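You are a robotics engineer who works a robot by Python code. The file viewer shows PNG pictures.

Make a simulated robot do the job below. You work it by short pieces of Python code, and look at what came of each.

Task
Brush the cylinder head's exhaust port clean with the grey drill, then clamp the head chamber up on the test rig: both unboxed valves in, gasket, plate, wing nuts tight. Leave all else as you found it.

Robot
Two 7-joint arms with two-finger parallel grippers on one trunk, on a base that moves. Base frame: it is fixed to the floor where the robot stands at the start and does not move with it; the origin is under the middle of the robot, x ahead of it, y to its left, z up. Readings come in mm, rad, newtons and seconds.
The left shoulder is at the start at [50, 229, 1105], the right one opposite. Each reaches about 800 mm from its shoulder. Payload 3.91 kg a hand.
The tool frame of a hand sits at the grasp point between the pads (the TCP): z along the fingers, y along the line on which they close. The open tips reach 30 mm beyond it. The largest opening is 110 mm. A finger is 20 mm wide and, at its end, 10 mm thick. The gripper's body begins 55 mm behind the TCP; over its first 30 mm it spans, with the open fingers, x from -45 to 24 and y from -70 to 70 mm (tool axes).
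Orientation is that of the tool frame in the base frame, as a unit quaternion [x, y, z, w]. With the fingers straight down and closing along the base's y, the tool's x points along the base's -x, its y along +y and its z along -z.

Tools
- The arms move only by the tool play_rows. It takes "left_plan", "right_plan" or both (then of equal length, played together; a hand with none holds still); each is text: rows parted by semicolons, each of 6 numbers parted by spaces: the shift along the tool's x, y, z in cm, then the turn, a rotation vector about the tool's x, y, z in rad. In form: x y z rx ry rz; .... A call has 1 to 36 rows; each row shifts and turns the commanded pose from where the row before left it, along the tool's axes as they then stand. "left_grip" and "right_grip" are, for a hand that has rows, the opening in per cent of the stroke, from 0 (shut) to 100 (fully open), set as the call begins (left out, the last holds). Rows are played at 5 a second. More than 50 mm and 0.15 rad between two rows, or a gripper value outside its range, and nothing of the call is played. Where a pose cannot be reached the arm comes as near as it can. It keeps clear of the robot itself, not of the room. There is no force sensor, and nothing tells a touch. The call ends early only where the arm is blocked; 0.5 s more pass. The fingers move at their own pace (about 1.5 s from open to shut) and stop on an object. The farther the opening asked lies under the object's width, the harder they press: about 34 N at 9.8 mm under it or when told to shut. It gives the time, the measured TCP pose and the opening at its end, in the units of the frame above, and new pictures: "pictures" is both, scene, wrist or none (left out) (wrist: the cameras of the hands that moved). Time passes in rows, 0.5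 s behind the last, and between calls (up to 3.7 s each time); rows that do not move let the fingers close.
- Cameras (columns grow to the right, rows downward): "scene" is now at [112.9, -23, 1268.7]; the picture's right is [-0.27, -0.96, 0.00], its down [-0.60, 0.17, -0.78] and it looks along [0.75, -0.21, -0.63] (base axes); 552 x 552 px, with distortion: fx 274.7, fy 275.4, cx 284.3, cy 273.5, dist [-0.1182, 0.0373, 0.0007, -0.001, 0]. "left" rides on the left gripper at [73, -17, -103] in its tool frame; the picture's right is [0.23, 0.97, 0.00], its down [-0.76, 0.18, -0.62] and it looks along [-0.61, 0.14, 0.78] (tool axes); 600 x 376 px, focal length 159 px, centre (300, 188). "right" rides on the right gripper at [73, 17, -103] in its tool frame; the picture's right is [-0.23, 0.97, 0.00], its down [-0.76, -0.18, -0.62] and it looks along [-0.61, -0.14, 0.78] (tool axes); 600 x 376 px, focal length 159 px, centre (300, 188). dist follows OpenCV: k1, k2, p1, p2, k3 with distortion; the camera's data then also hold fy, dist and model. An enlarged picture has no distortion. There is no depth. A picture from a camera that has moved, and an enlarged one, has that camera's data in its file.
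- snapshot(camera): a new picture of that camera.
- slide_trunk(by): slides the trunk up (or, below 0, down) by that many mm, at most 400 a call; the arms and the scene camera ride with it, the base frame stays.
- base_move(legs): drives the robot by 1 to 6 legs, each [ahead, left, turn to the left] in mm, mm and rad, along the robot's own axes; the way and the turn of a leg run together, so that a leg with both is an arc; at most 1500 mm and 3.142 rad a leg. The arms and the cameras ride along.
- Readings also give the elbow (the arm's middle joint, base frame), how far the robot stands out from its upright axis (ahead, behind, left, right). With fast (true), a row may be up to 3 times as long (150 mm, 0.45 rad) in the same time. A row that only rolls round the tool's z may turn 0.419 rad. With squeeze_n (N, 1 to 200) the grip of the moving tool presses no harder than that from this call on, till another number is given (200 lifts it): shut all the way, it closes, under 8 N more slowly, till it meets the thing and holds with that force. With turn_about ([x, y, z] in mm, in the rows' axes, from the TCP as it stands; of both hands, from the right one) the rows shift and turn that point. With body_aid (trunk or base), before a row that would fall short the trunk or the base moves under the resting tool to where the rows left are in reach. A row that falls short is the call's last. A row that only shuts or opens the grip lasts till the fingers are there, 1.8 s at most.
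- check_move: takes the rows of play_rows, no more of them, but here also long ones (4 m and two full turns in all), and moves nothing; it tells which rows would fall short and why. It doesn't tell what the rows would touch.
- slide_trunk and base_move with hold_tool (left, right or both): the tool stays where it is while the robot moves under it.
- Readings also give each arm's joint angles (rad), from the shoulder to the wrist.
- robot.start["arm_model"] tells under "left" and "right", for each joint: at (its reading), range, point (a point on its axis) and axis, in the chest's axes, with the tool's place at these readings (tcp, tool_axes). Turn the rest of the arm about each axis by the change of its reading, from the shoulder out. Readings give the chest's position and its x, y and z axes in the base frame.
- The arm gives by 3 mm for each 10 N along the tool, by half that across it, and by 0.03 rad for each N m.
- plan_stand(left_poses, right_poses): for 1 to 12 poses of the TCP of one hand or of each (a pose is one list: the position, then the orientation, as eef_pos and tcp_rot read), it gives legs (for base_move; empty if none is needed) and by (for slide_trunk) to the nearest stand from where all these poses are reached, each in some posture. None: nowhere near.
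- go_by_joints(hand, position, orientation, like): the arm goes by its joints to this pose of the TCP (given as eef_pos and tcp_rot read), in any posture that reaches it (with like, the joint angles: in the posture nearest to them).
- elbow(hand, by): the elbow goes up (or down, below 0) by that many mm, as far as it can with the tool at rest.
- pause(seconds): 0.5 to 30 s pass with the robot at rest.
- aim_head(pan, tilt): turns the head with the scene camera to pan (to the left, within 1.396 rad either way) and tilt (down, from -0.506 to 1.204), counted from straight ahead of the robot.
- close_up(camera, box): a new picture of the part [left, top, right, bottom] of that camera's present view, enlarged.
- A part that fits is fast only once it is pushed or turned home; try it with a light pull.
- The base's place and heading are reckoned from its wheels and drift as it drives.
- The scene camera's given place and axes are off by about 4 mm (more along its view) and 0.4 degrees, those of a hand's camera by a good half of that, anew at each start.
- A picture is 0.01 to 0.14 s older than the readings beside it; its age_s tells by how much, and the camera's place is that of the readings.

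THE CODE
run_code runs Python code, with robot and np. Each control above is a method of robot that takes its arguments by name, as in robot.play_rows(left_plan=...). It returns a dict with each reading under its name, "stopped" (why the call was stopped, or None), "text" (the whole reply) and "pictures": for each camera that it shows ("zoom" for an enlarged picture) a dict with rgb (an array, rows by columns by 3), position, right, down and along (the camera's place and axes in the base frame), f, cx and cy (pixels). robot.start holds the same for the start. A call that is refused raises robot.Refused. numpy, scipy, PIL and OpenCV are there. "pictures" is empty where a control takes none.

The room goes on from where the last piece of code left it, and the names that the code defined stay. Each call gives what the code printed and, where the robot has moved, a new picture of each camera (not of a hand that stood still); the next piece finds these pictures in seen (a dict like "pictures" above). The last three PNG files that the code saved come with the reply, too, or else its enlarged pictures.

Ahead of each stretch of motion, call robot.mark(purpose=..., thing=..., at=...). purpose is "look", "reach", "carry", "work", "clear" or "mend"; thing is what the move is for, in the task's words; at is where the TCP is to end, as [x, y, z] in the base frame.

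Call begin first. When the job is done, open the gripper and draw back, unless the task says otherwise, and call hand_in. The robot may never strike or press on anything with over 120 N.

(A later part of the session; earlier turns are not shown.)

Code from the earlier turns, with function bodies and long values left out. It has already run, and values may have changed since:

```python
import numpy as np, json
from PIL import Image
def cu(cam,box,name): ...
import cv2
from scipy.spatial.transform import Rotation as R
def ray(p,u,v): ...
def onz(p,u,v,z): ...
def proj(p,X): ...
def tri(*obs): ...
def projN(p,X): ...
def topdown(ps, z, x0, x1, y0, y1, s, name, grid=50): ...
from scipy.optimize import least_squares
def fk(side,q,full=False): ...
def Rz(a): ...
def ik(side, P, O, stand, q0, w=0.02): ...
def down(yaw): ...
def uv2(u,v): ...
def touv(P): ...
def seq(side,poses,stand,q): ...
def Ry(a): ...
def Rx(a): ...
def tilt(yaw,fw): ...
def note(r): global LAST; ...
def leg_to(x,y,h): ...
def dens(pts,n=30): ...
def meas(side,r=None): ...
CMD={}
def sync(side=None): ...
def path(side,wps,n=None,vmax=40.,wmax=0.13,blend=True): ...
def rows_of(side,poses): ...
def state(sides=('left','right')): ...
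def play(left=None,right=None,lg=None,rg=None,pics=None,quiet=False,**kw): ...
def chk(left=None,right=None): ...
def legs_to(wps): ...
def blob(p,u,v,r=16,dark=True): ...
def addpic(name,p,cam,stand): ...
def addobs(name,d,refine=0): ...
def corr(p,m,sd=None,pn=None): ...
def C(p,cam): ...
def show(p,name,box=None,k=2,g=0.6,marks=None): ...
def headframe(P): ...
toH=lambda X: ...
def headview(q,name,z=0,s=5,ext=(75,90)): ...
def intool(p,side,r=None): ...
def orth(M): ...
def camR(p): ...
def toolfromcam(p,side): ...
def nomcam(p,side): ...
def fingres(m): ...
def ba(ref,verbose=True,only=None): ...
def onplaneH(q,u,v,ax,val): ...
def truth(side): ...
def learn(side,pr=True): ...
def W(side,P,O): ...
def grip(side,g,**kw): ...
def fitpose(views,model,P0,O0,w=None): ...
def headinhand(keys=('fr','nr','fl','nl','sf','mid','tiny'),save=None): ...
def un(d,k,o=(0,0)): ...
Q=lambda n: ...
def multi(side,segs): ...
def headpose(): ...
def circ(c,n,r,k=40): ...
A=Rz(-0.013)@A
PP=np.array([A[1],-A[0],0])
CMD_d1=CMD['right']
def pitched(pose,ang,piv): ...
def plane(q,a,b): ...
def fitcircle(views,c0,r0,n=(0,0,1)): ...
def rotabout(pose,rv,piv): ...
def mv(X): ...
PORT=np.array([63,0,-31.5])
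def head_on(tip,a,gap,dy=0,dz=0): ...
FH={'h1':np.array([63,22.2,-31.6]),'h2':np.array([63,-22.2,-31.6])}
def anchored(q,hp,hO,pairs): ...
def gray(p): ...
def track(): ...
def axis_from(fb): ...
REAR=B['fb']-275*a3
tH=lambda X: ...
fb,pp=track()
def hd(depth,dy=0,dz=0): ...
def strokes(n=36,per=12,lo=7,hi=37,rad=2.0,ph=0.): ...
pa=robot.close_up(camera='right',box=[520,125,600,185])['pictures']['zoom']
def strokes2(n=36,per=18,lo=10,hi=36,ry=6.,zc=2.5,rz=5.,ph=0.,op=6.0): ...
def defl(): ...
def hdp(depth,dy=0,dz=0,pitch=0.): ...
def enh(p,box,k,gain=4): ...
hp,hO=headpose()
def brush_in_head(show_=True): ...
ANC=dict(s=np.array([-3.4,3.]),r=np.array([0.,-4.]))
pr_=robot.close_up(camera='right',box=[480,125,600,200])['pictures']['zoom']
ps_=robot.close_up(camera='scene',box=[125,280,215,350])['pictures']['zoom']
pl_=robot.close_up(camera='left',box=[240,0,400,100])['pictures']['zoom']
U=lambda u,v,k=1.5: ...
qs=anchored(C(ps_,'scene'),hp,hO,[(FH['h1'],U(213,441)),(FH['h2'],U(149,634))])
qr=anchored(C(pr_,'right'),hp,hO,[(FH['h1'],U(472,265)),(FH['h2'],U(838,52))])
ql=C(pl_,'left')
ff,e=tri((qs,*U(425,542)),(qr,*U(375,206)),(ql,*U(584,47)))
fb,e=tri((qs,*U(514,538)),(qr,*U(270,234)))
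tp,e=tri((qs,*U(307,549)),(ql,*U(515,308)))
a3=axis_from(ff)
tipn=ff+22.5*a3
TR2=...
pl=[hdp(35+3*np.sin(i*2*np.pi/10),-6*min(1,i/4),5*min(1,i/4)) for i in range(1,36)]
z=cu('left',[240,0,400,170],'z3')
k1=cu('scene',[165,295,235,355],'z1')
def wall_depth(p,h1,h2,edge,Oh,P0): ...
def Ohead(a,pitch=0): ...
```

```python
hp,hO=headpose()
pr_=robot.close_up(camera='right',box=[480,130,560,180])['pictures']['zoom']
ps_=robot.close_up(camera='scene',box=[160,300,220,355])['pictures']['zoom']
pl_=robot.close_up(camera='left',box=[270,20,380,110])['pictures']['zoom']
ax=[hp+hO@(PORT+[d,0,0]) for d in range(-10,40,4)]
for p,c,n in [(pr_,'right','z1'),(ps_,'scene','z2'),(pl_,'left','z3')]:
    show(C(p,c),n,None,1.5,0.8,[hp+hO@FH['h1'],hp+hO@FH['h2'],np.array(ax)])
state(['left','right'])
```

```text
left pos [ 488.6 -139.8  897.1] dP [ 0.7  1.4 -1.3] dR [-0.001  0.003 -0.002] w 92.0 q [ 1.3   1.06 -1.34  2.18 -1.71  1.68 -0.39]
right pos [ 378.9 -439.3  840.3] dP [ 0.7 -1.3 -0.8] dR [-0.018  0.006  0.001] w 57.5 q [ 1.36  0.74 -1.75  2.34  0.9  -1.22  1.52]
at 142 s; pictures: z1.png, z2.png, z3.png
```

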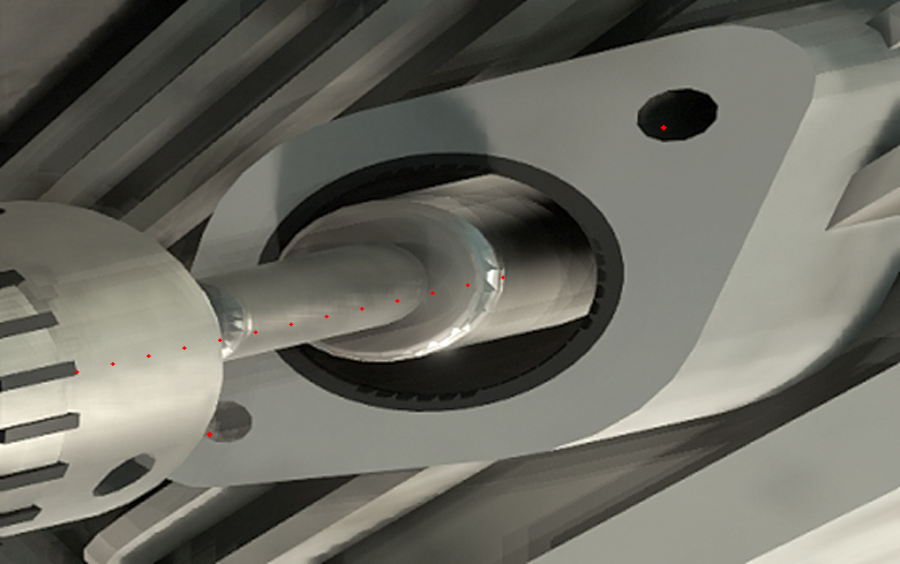

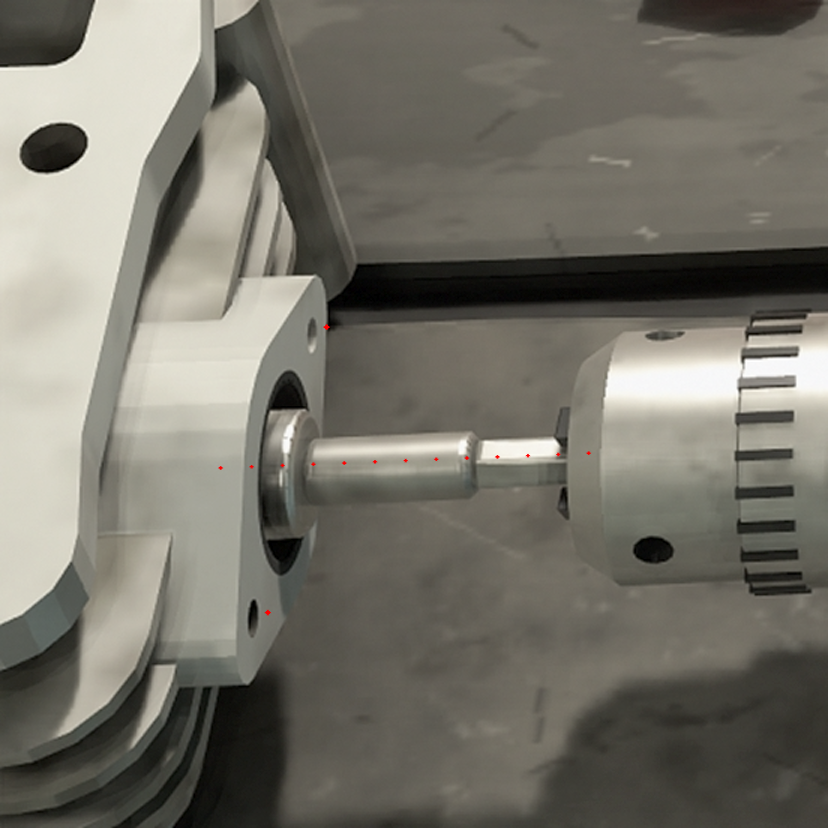

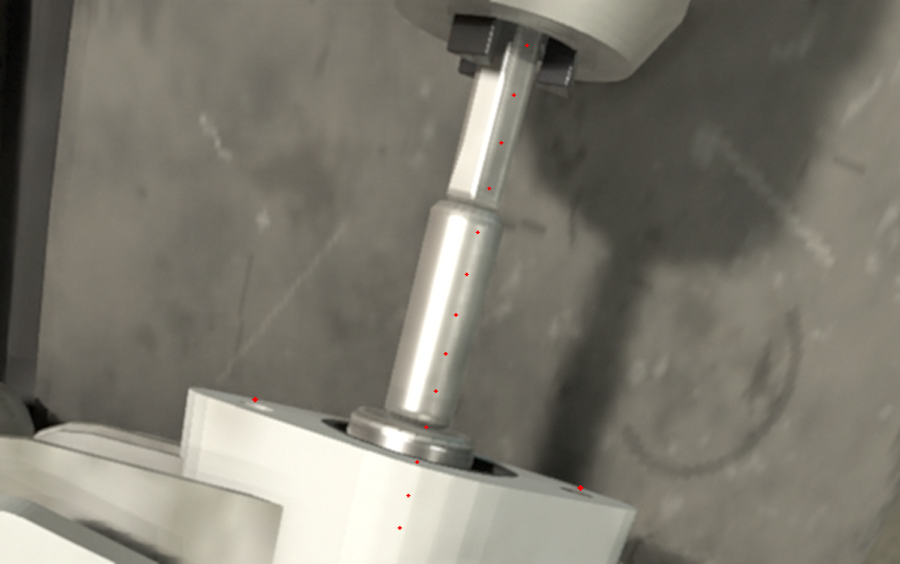

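```python
def strokes3(n=36,per=9,lo=8,hi=46,rad=1.5,i0=0,cy=1.0,cz=0.):
    out=[]
    for i in range(i0+1,i0+n+1):
        d=(hi+lo)/2+(hi-lo)/2*np.cos(2*np.pi*i/per);a=2*np.pi*i/13.
        out.append(hdp(d,cy+rad*np.cos(a),cz+rad*np.sin(a)))
    return out
robot.mark(purpose='work',thing="cylinder head's exhaust port",at=list(hdp(40)[0]))
r=play(left=strokes3());
k1=robot.close_up(camera='scene',box=[165,295,235,355])['pictures']['zoom']
r=play(left=strokes3(i0=36));state(['right'])
k2=robot.close_up(camera='scene',box=[165,295,235,355])['pictures']['zoom']
r=play(left=path('left',[hdp(14,1,0),hdp(0,1,0,0.1),hdp(-14,1,0,0.1)],n=9))
pb5=robot.close_up(camera='right',box=[520,125,600,185])['pictures']['zoom'];show(pb5,'z2',None,1.4,0.6)
Image.fromarray(np.concatenate([k1['rgb'][180:450],k2['rgb'][180:450]],0)).save('z1.png')
z=cu('scene',[125,280,215,350],'z3')
```

```text
left pos [ 488.8 -146.2  895.7] dP [ 0.8  1.  -0.4] dR [ 0.     0.004 -0.002] w 92.0 q [ 1.3   1.04 -1.35  2.17 -1.71  1.68 -0.37]
left pos [ 487.3 -147.   895.8] dP [ 0.9 -0.  -1.4] dR [ 0.     0.004 -0.002] w 92.0 q [ 1.28  1.04 -1.34  2.18 -1.72  1.69 -0.36]
right pos [ 379.2 -438.   840.1] dP [ 1. -0. -1.] dR [-0.012  0.004  0.002] w 57.5 q [ 1.36  0.74 -1.75  2.33  0.9  -1.21  1.52]
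left pos [497.7 -92.8 906. ] dP [-0.1  0.8 -0.8] dR [ 0.002 -0.001 -0.001] w 92.0 q [ 1.3   1.16 -1.33  2.19 -1.74  1.76 -0.48]
at 160 s; pictures: scene, left, z2.png, z1.png, z3.png
```

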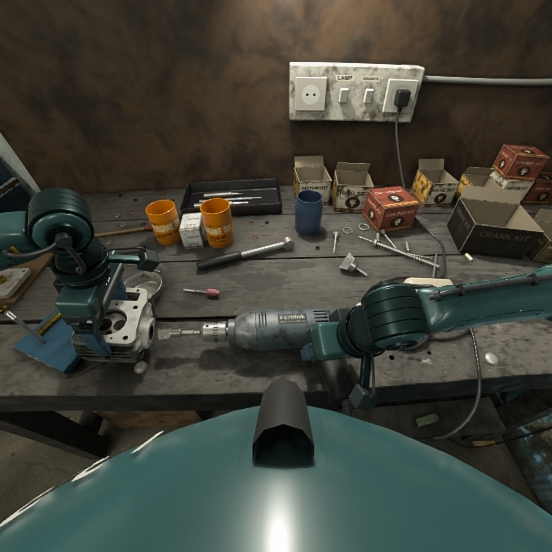

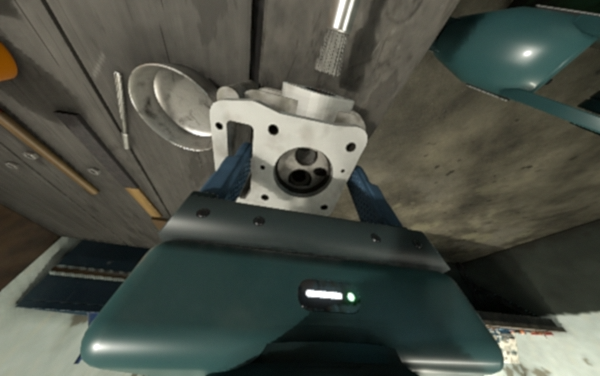

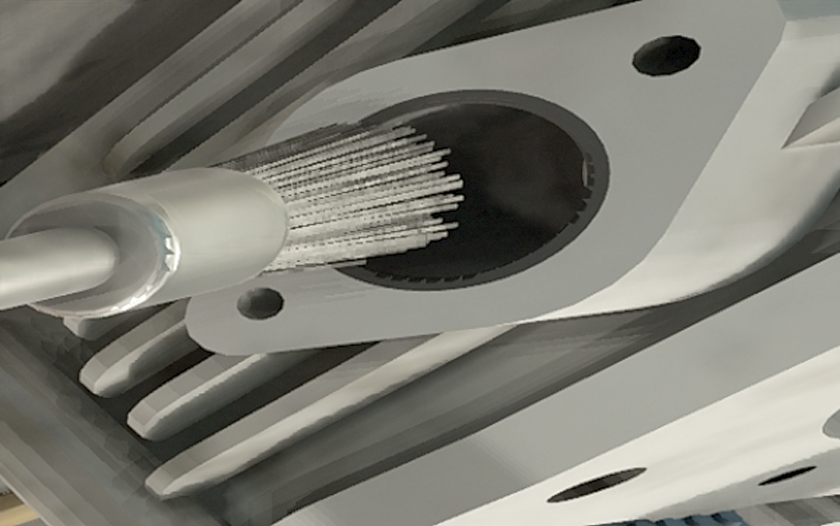

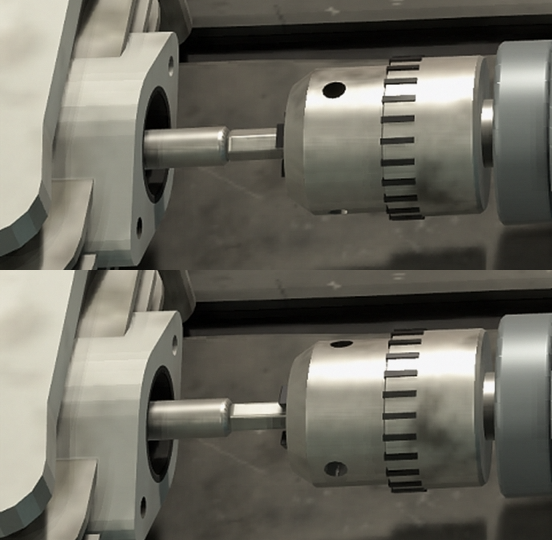

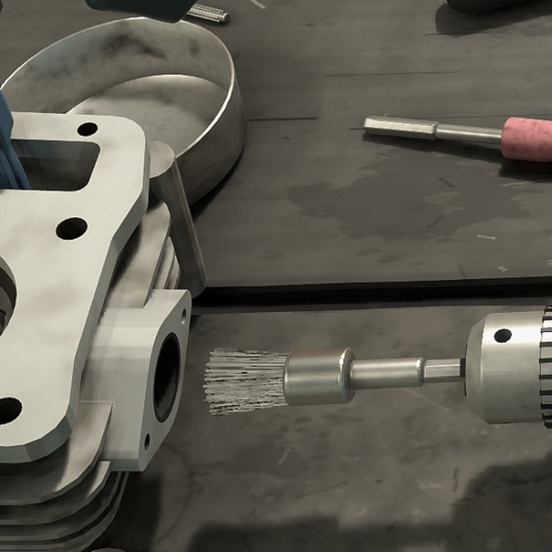

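```python
state(['right'])
fbm,qq=brush_in_head()
a3=axis_from(fbm);tipn=fbm+40*a3;print(tipn,a3)
learn('left')
robot.mark(purpose='work',thing="cylinder head's exhaust port",at=list(hdp(22)[0]))
r=play(left=path('left',[hdp(-2,0,-1,0.1),hdp(10,0,-1,0.02),hdp(22,0,-1)],n=7),quiet=True);state(['right'])
ims=[]
def snap2():
    a=robot.close_up(camera='scene',box=[150,295,230,355])['pictures']['zoom']['rgb'][170:420,20:520]
    b=robot.close_up(camera='right',box=[490,128,590,191])['pictures']['zoom']['rgb'][40:290,50:550]
    b=np.clip((b/255.)**.6*255,0,255).astype(np.uint8);ims.append(np.concatenate([a,b],1))
snap2()
for dz in (2.5,4.5):
    r=play(left=[hdp(22+3*np.sin(i*2*np.pi/10),0,dz-2*max(0,1-i/4)) for i in range(1,16)],quiet=True);state(['right']);snap2()
Image.fromarray(np.concatenate(ims,0)).save('z1.png')
```

```text
right pos [ 379.2 -437.8  840.2] dP [ 1.   0.2 -0.9] dR [-0.019  0.002  0.003] w 57.5 q [ 1.36  0.74 -1.75  2.33  0.9  -1.22  1.52]
s 0.98 (347.5, 373.5) anchor [-2.7  0.3]; r 0.92 (173.83333333333337, 146.83333333333334) anchor [ 6.  -4.5]; [ 478.3 -196.2  846. ] [0.1, 0.1]
[ 485.614 -156.901  848.408] [0.182 0.982 0.059]
left true [499.01 -92.54 905.72] cmd-true [-1.18 -1.01  1.05] [0.002 0.003 0.001]
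right pos [ 379.2 -437.9  840.1] dP [ 1.   0.1 -1. ] dR [-0.019  0.002  0.003] w 57.5 q [ 1.36  0.74 -1.75  2.33  0.9  -1.22  1.52]
right pos [ 379.1 -437.7  840.1] dP [ 0.9  0.3 -1. ] dR [-0.013  0.006  0.004] w 57.5 q [ 1.36  0.74 -1.75  2.33  0.9  -1.21  1.52]
right pos [ 379.  -437.7  840.1] dP [ 0.8  0.3 -1. ] dR [-0.013  0.003  0.008] w 57.5 q [ 1.36  0.74 -1.75  2.33  0.9  -1.21  1.51]
at 173 s; pictures: scene, left, z1.png
```

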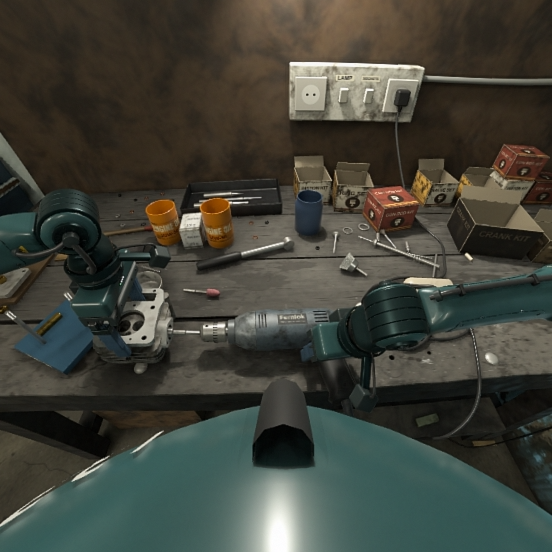

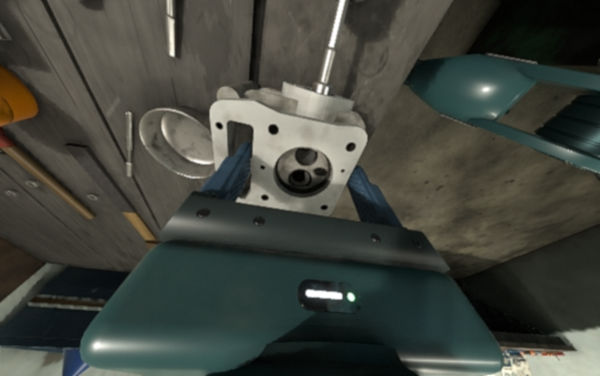

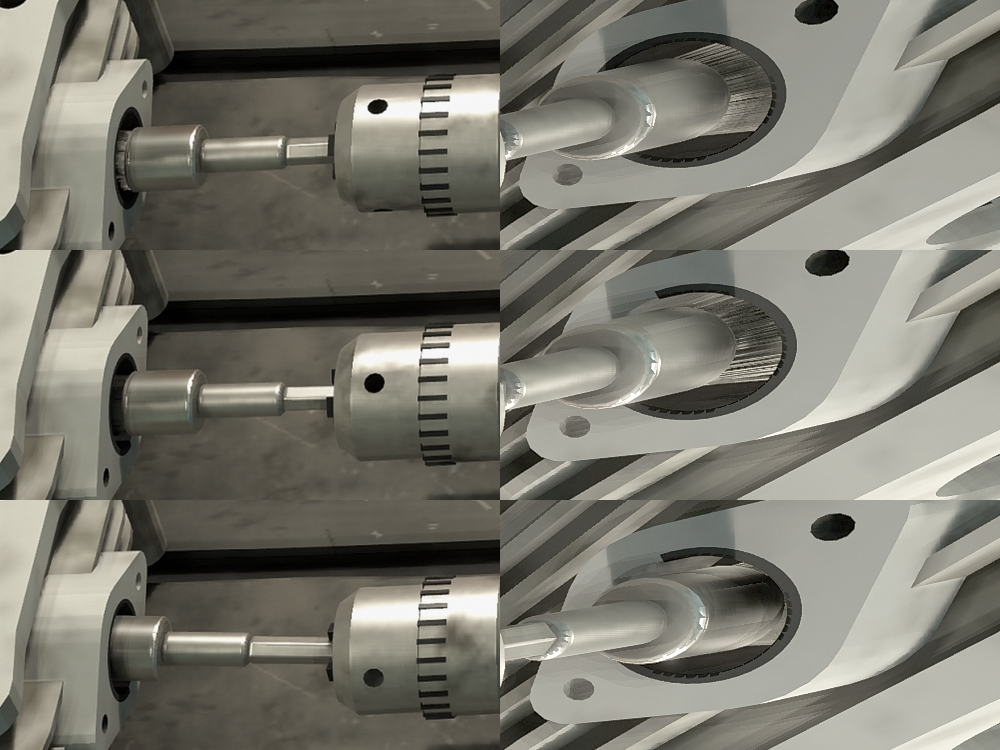

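```python
robot.mark(purpose='work',thing="cylinder head's exhaust port",at=list(hdp(54)[0]))
r=play(left=path('left',[hdp(26,0,0.5),hdp(54,0,0.5)],n=7),quiet=True);print(defl());state(['right'])
ims=[];snap2()
ang=0.036
pv=np.array([395.,-466,800]);Rm=R.from_rotvec(PP*ang).as_matrix()
tip_old,a_old=tipn.copy(),a3.copy()
back=hdp(42,0,1.5)
tipn=pv+Rm@(tipn-pv);a3=Rm@a3;REAR=pv+Rm@(REAR-pv);print(tipn,a3)
pl=multi('left',[([back],dict(n=2)),([hdp(42,0,1.5)],dict(n=4)),([hdp(42,0,-1)],dict(n=1))])
pr=[CMD['right']]*2+path('right',[rotabout(CMD['right'],PP*ang,pv)],n=4)
r=play(left=pl,right=pr);snap2()
Image.fromarray(np.concatenate(ims,0)).save('z1.png')
hp,hO=headpose();print(hp+hO@PORT)
def axisview():
    hp,hO=headpose()
    pr_=robot.close_up(camera='right',box=[480,130,570,186])['pictures']['zoom']
    pl_=robot.close_up(camera='left',box=[270,20,380,110])['pictures']['zoom']
    ax=[hp+hO@(PORT+[d,0,0]) for d in range(-10,40,4)]
    show(pr_,'z2',None,1.5,0.7);show(C(pl_,'left'),'z3',None,1.2,0.8,[np.array(ax)])
axisview()
```

```text
(array([ 2.4,  1.6, -1.3]), array([ 0.01 , -0.004,  0.005]))
right pos [ 378.4 -441.1  840. ] dP [ 0.2 -3.1 -1.1] dR [-0.013  0.001  0.004] w 57.5 q [ 1.36  0.75 -1.75  2.34  0.9  -1.21  1.51]
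[ 485.227 -158.813  859.928] [0.181 0.979 0.095]
left pos [ 486.  -144.2  908.8] dP [-0.5  1.7  0.2] dR [ 0.001  0.002 -0.003] w 92.0 q [ 1.33  1.02 -1.34  2.18 -1.69  1.74 -0.35]
right pos [ 378.6 -439.3  840.7] dP [ 0.7  0.2 -1.3] dR [-0.018  0.009  0.007] w 57.6 q [ 1.35  0.76 -1.74  2.34  0.91 -1.18  1.5 ]
[ 477.432 -199.746  857.051]
at 178 s; pictures: scene, left, z1.png, z2.png, z3.png
```

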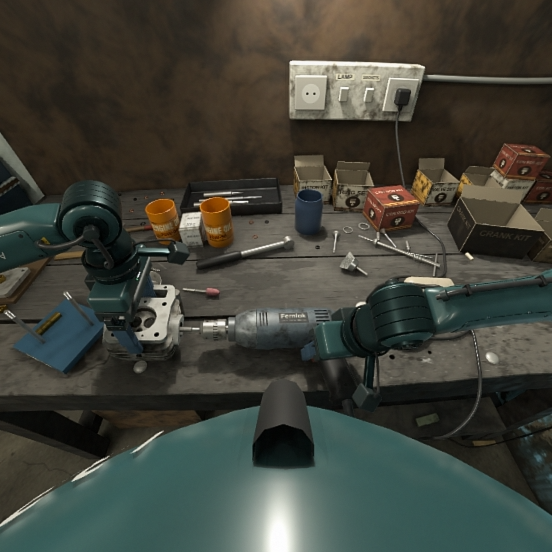

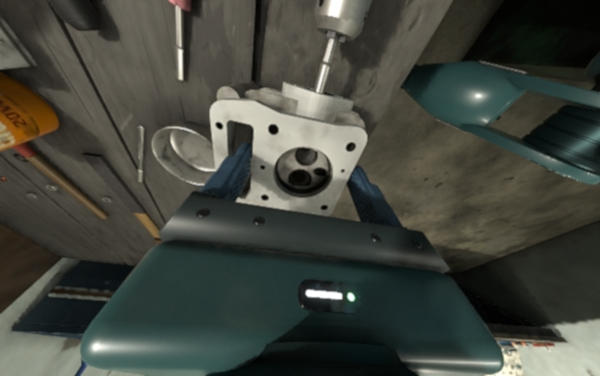

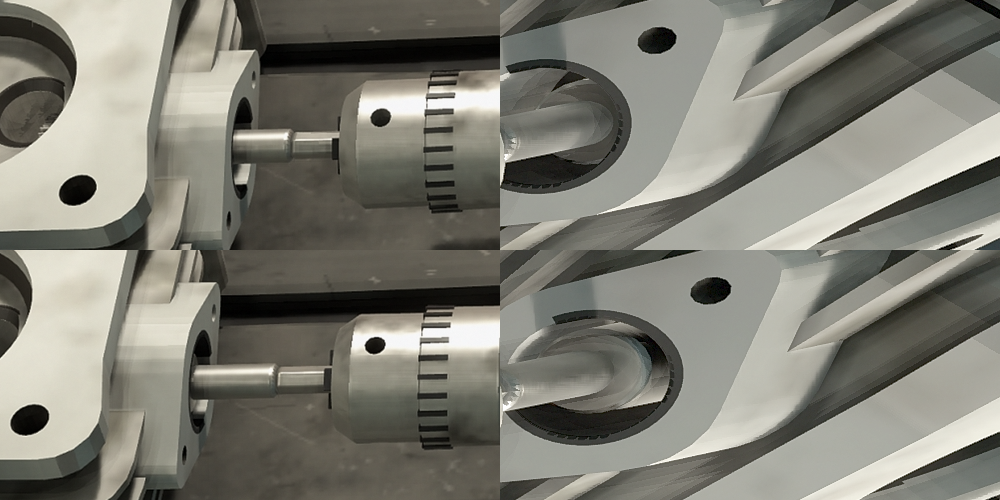

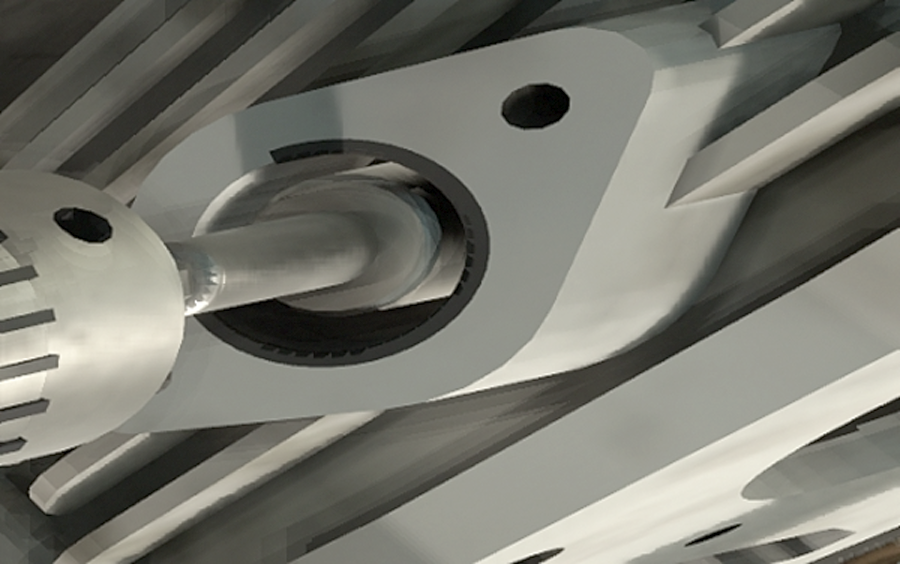

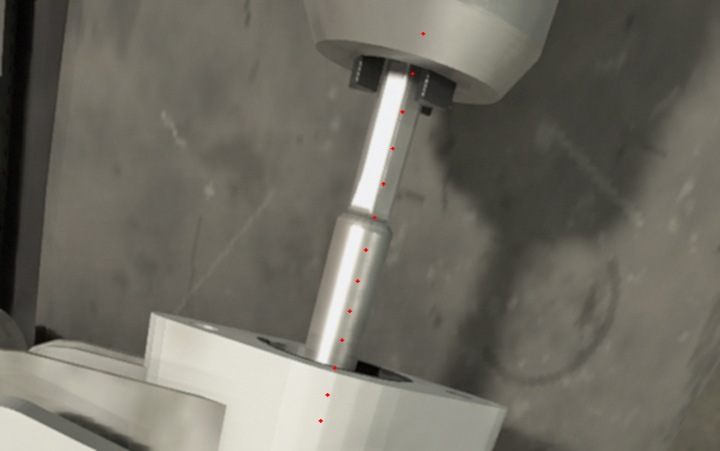

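```python
CY,CZ=1.0,-2.3
def orbit(depth,rad=3.7,n=36,a0=np.pi/2,turns=1.0,d1=None):
    out=[]
    for i in range(1,n+1):
        a=a0+2*np.pi*turns*i/n;d=depth if d1 is None else depth+(d1-depth)*i/n
        out.append(hdp(d,CY+rad*np.cos(a),CZ+rad*np.sin(a)))
    return out
def rd(): 
    P,O=truth('right');return R.from_matrix(O@CMD['right'][1].T).as_rotvec().round(3)
ims=[]
robot.mark(purpose='work',thing="cylinder head's exhaust port",at=list(hdp(42)[0]))
r=play(left=orbit(41,n=36),quiet=True);print(rd());snap2()
r=play(left=multi('left',[([hdp(53,CY,CZ)],dict(n=4)),([hdp(22,CY,CZ)],dict(n=5))]),quiet=True);print(rd());snap2()
r=play(left=orbit(22,n=36),quiet=True);print(rd());snap2()
Image.fromarray(np.concatenate(ims,0)).save('z1.png')
axisview()
```

```text
[-0.024  0.006  0.003]
[-0.015  0.008  0.002]
[-0.023  0.006  0.002]
at 198 s; pictures: scene, left, z1.png, z2.png, z3.png
```

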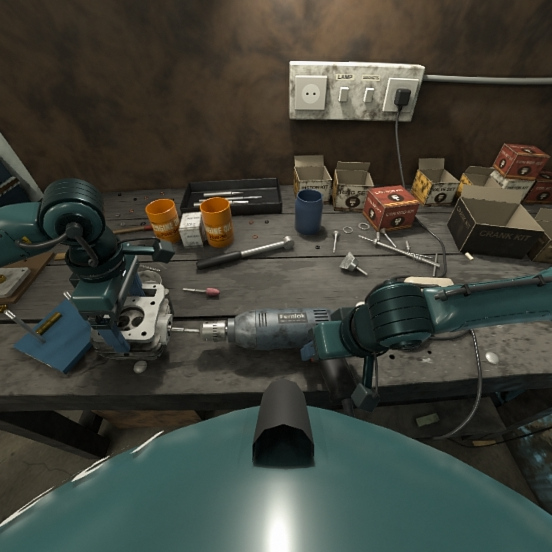

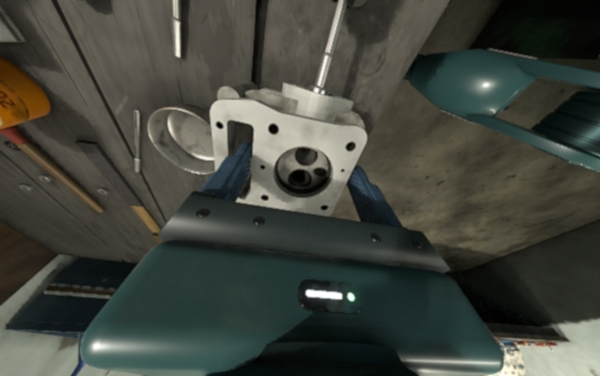

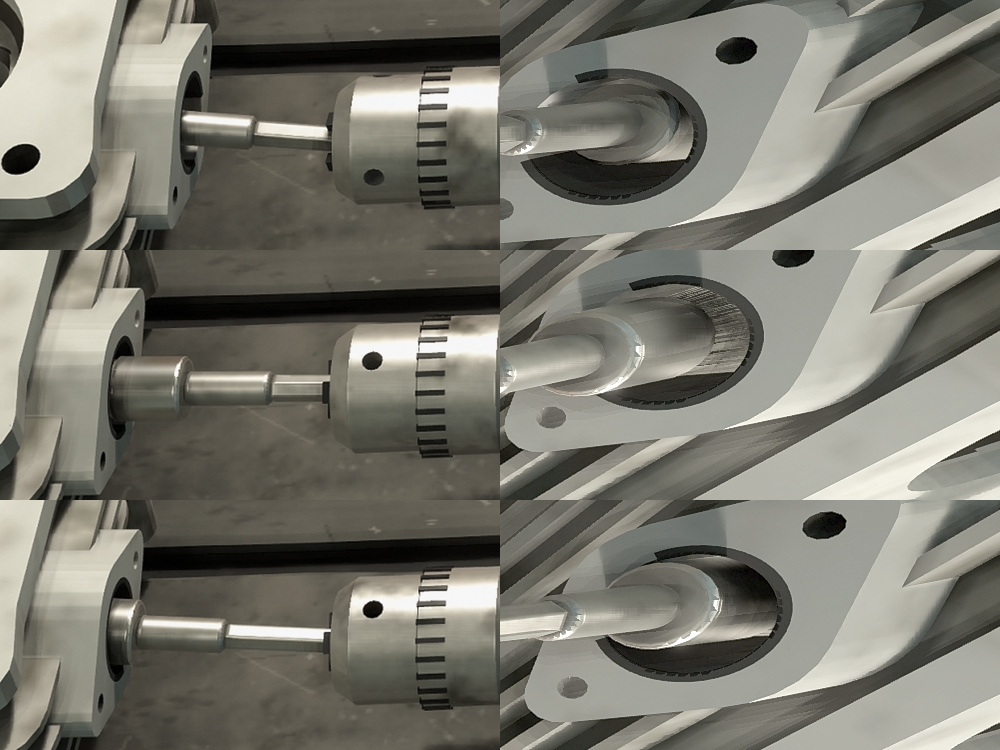

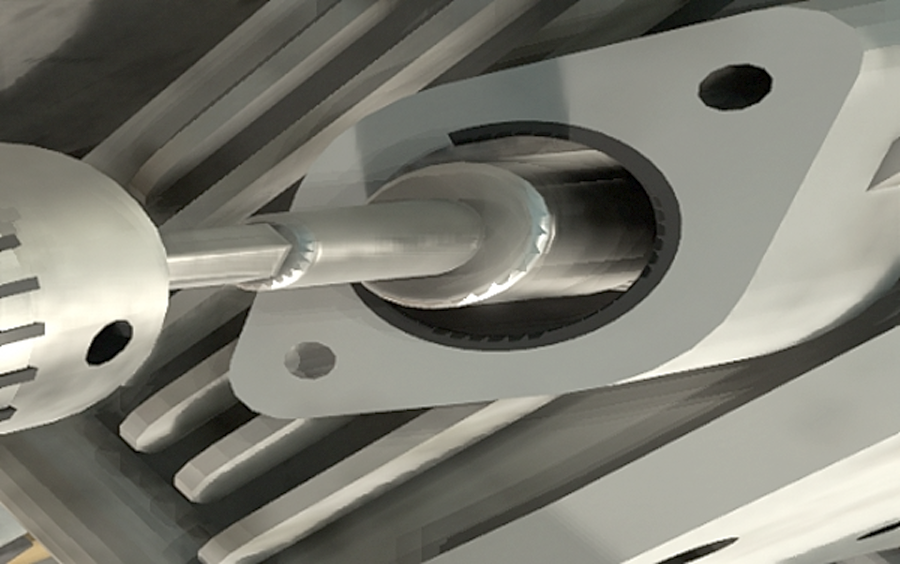

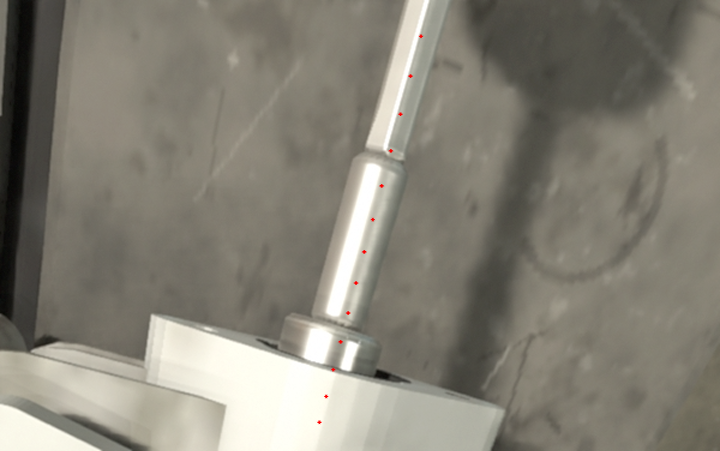

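```python
hp,hO=headpose()
pr_=robot.close_up(camera='right',box=[450,128,570,203])['pictures']['zoom']
ps_=robot.close_up(camera='scene',box=[155,295,245,360])['pictures']['zoom']
pl_=robot.close_up(camera='left',box=[260,0,400,100])['pictures']['zoom']
ax=[hp+hO@(PORT+[d,0,0]) for d in range(0,111,10)]
qs=anchored(C(ps_,'scene'),hp,hO,[(FH[h],blob(ps_,*(proj(C(ps_,'scene'),hp+hO@FH[h])+[-3,1]),9)[:2]) for h in ('h2',)])
qr=anchored(C(pr_,'right'),hp,hO,[(FH[h],blob(pr_,*(proj(C(pr_,'right'),hp+hO@FH[h])+[6,-4]),25)[:2]) for h in ('h2',)])
show(qr,'z1',None,1.5,0.8,[np.array(ax),hp+hO@FH['h1'],hp+hO@FH['h2']]);show(qs,'z2',[0,130,552,430],1.8,0.8,[np.array(ax),hp+hO@FH['h1'],hp+hO@FH['h2']]);show(C(pl_,'left'),'z3',None,1.2,0.8,[np.array(ax)])
print(hp+hO@PORT,hO[:,0])
```

```text
anchor [-8.7 -1.2]
anchor [ 3.9 -9.9]
[ 481.274 -181.197  860.009] [-0.184 -0.978 -0.093]
at 200 s; pictures: z1.png, z2.png, z3.png
```

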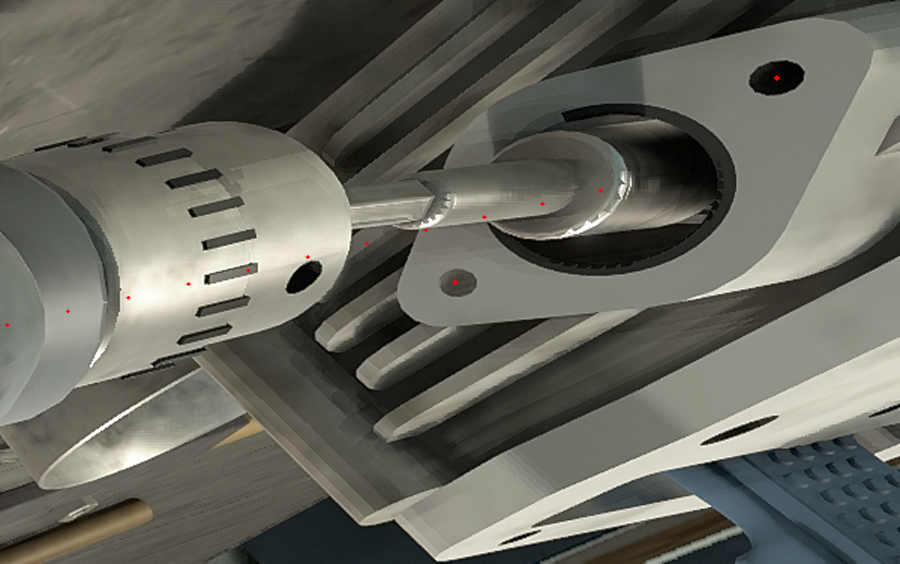

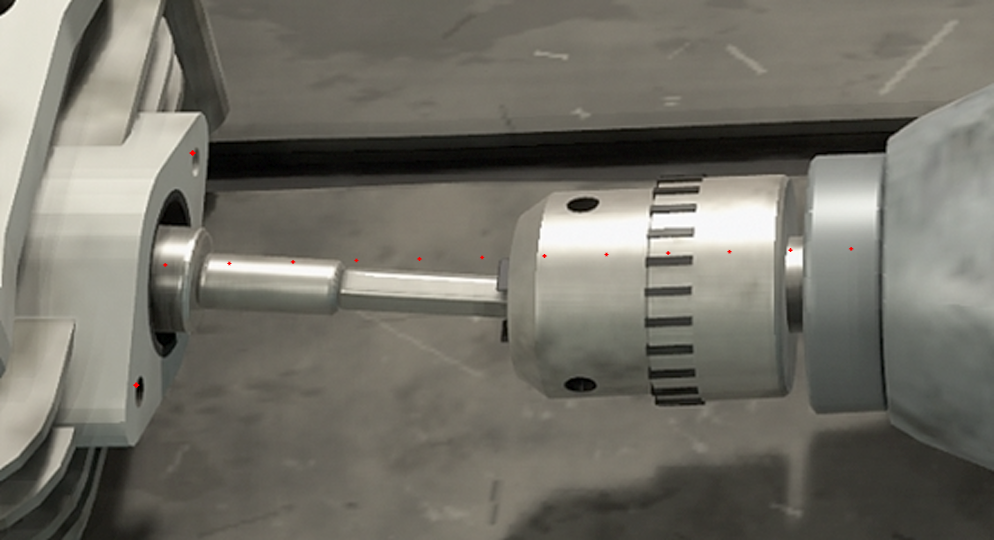

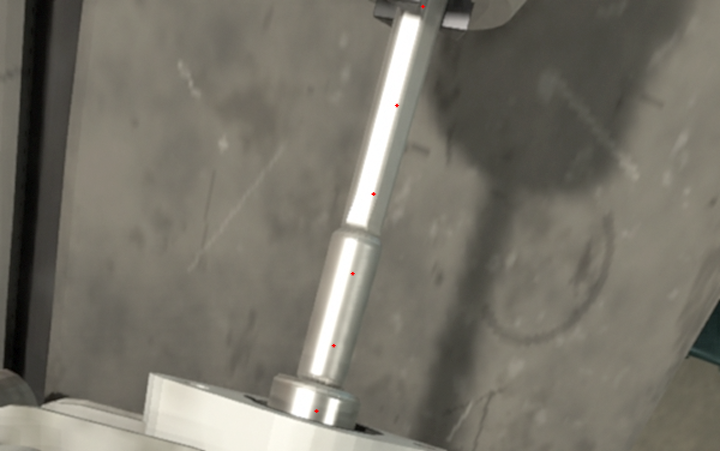

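```python
ql=C(pl_,'left')
def pl3(q,a,b):
    o,d1=ray(q,*a);_,d2=ray(q,*b);n=np.cross(d1,d2);n/=np.linalg.norm(n);return n,n@o
S_=lambda u,v:(u/1.8,v/1.8+130)
p1=pl3(qs,S_(548,295),S_(785,286));p2=pl3(qr,U(157,252),U(270,222));p3=pl3(ql,(421/1.2,5/1.2),(314/1.2,400/1.2))
for pa_,pb_ in [(p1,p3),(p2,p3),(p1,p2)]:
    X=np.linalg.solve(np.array([pa_[0],pb_[0],a3]),[pa_[1],pb_[1],a3@(hp+hO@(PORT+[75,0,0]))]);print(X,hO.T@(X-hp)-PORT)
X=np.linalg.solve(np.array([p1[0]+0,p2[0],a3]),[p1[1],p2[1],a3@(hp+hO@(PORT+[75,0,0]))])
a_new=axis_from(X);tip_new=X+a_new*((tipn-X)@a_new);print(tip_new,a_new,tipn,a3)
tipn,a3=tip_new,a_new;CY,CZ=0,-1.0
learn('left')
robot.mark(purpose='mend',thing='brush of the grey drill',at=list(hdp(54)[0]))
r=play(left=multi('left',[([hdp(23,CY,CZ)],dict(n=2)),([hdp(55,CY,CZ)],dict(n=7))]),quiet=True);print(defl(),rd())
ims=[];snap2()
r=play(left=path('left',[hdp(22,CY,CZ)],n=5),quiet=True);print(rd());snap2()
Image.fromarray(np.concatenate(ims,0)).save('z1.png');axisview()
```

```text
[ 466.282 -253.444  843.537] [74.987 -1.301 -9.545]
[ 466.694 -253.869  847.135] [74.992 -0.838 -5.928]
[ 462.594 -253.306  849.161] [75.008 -4.984 -3.916]
[ 478.057 -157.459  857.724] [0.159 0.983 0.088] [ 485.227 -158.813  859.928] [0.181 0.979 0.095]
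left true [ 491.85 -126.23  911.52] cmd-true [-0.74 -0.52  1.33] [ 0.004 -0.003  0.003]
(array([1.8, 0.4, 0.4]), array([-0.003,  0.003, -0.   ])) [-0.021  0.01  -0.002]
[-0.022  0.01  -0.001]
at 208 s; pictures: scene, left, z1.png, z2.png, z3.png
```

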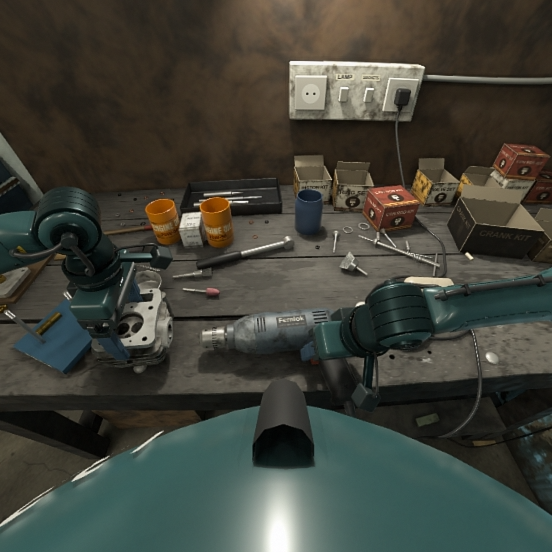

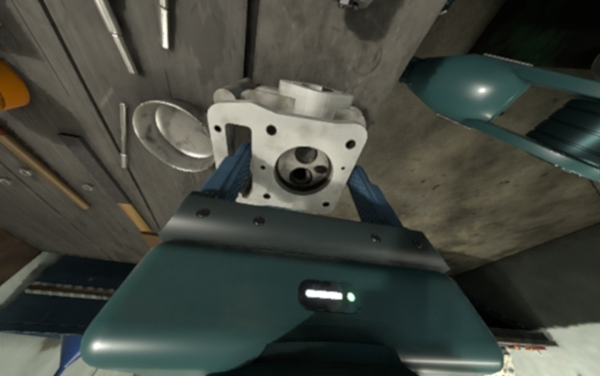

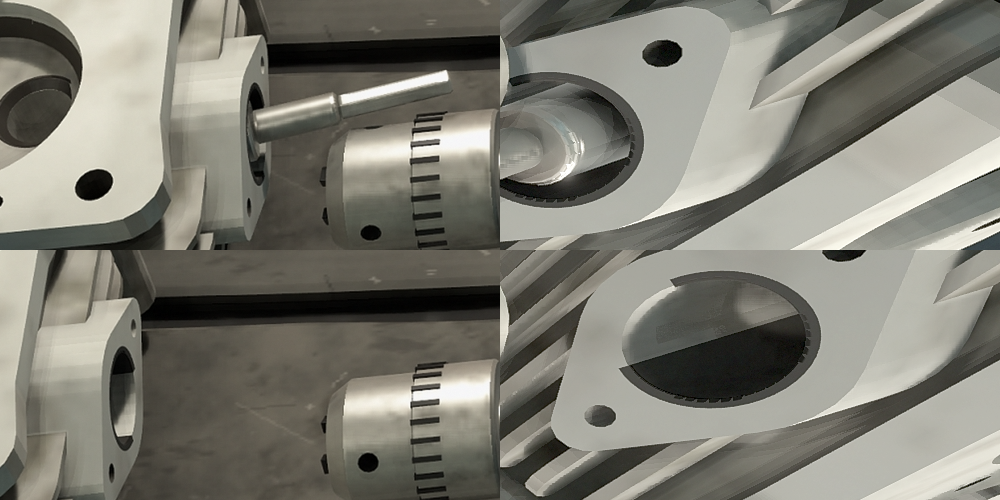

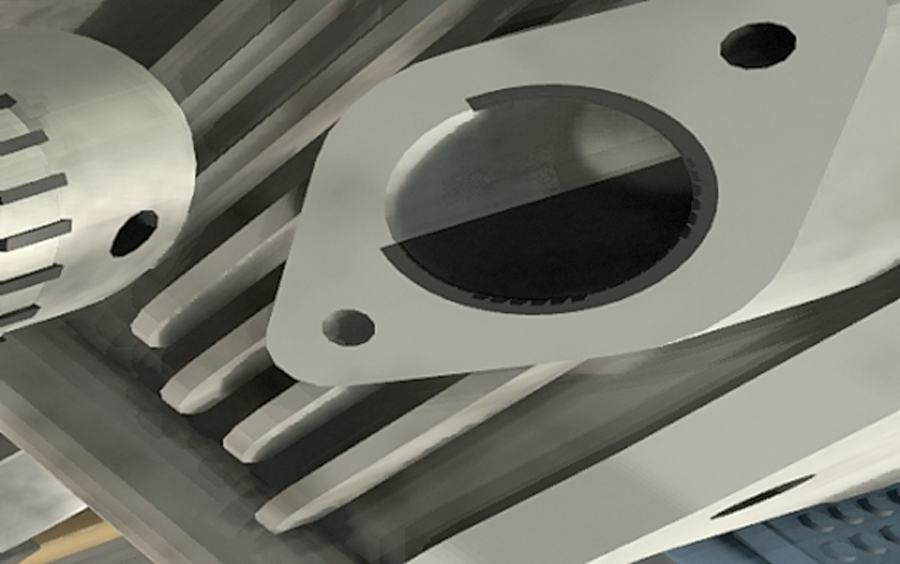

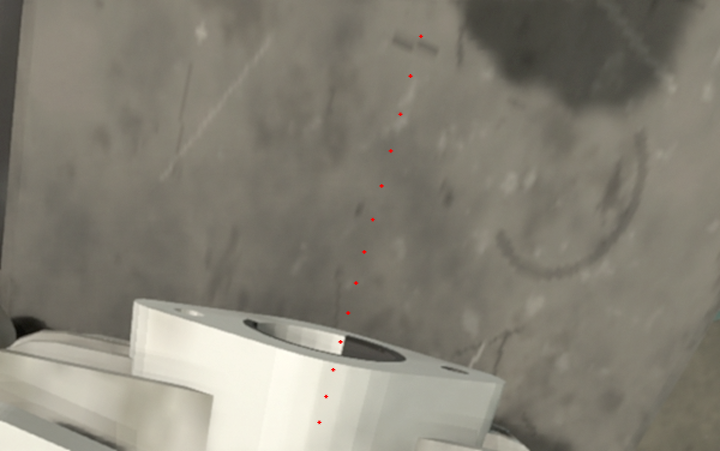

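```python
robot.mark(purpose='mend',thing='grey drill',at=list(CMD['right'][0]))
r=play(right=path('right',[rotabout(CMD['right'],-PP*0.05,pv)],n=2),quiet=True)
flat=rotabout((CMD_d1[0]-75*A,CMD_d1[1]),[0,0,0.08],np.array([384.,-433,826]))
r=play(right=path('right',[(flat[0]+[0,0,2],flat[1])],n=4),rg=68,pics='both')
z=cu('scene',[160,240,250,310],'z1');br_s=z
z=cu('scene',[180,290,330,390],'z2');dr_s=z
z=cu('left',[60,0,260,125],'z3');br_l=z
```

```text
right pos [ 380.1 -431.1  836.6] dP [ 0.9 -0.3  0.2] dR [-0.001  0.     0.005] w 74.8 q [ 1.4   0.56 -1.78  2.28  0.93 -1.44  1.57]
at 210 s; pictures: scene, right, z1.png, z2.png, z3.png
```

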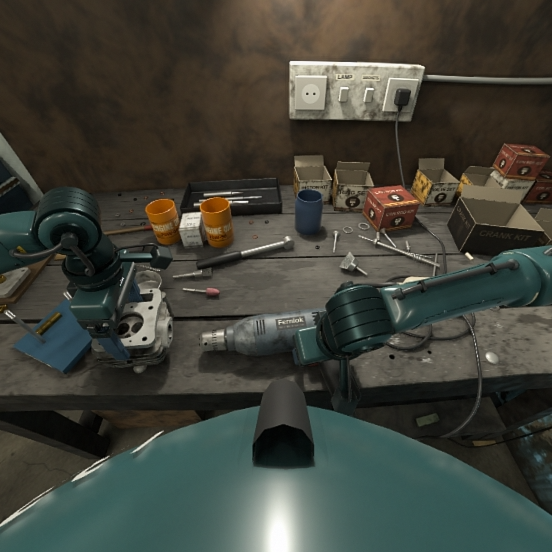

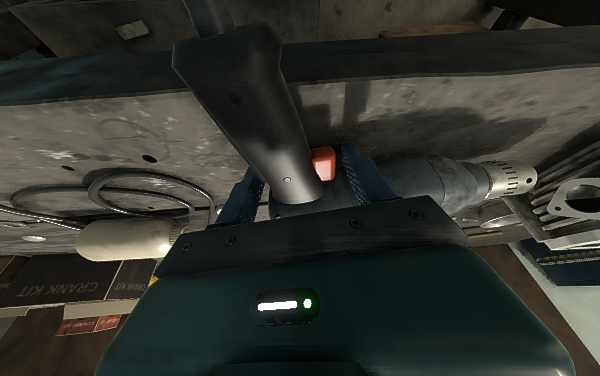

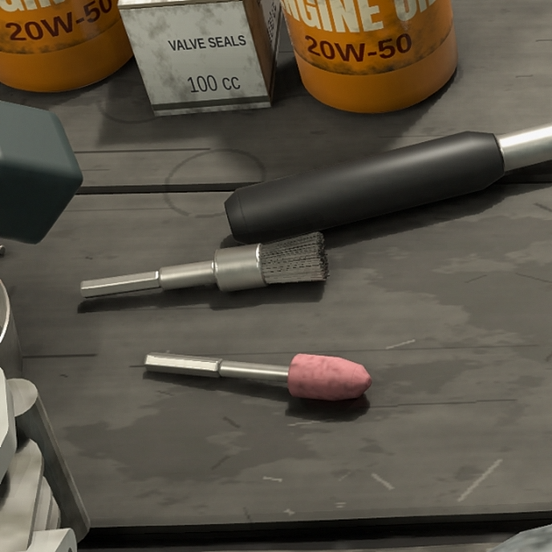

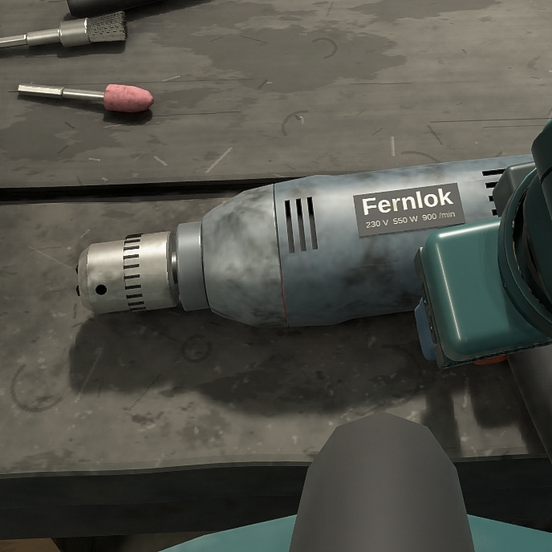

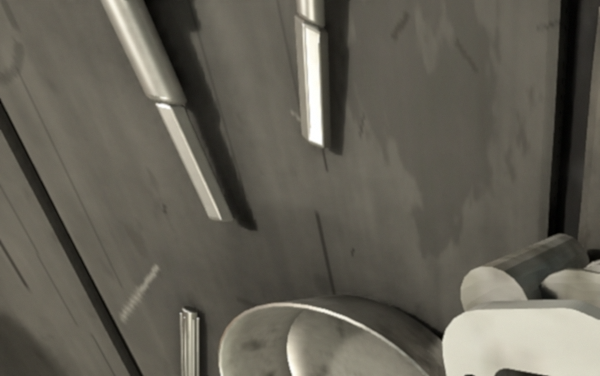

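```python
try:
    zz=robot.close_up(camera='left',box=[190,70,430,260])['pictures']['zoom'];show(zz,'z3',None,1.3,1)
    headinhand();headinhand()
except Exception as e: print(e)
qs=C(br_s,'scene');ql=C(br_l,'left')
print('hex end',tri((qs,82,289),(ql,220,219)),'step',tri((qs,160,279),(ql,171,104)))
print('stone end',tri((qs,146,360),(ql,316,145)),tri((qs,219,366),(ql,312,29)))
for n,uv,z_ in [('end',(82,289),803),('step',(160,279),805),('fb',(217,270),807),('ff',(262,263),808),('tip',(326,256),809),('ratchet end',(235,215),811),('ratchet',(495,160),811),('stone tip',(371,380),806)]: print(n,onz(qs,*uv,z_))
pv_=robot.close_up(camera='right',box=[530,165,600,225])['pictures']['zoom'];show(pv_,'z1',None,1.4,0.6)
show(dr_s,'z2',[40,150,552,400],2,0.8)
```

```text
head in tool [-1.42  0.1  14.17] [-0.024  0.038 -0.045] rms 1.45
head in tool [-1.63  0.07 15.5 ] [ 0.002  0.023 -0.044] rms 0.07
hex end (array([ 659.966, -171.645,  810.725]), [0.2, 0.2]) step (array([ 657.931, -200.094,  809.67 ]), [0.6, 0.6])
stone end (array([ 621.314, -193.045,  805.335]), [0.3, 0.3]) (array([ 609.778, -218.852,  806.08 ]), [0.7, 0.7])
end [ 668.325 -169.544  803.   ]
step [ 663.528 -199.355  805.   ]
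fb [ 660.39  -221.344  807.   ]
ff [ 658.464 -238.652  808.   ]
tip [ 654.513 -263.196  809.   ]
ratchet end [ 685.636 -230.545  811.   ]
ratchet [ 689.991 -336.096  811.   ]
stone tip [ 588.39  -272.704  806.   ]
at 210 s; pictures: z3.png, z1.png, z2.png
```

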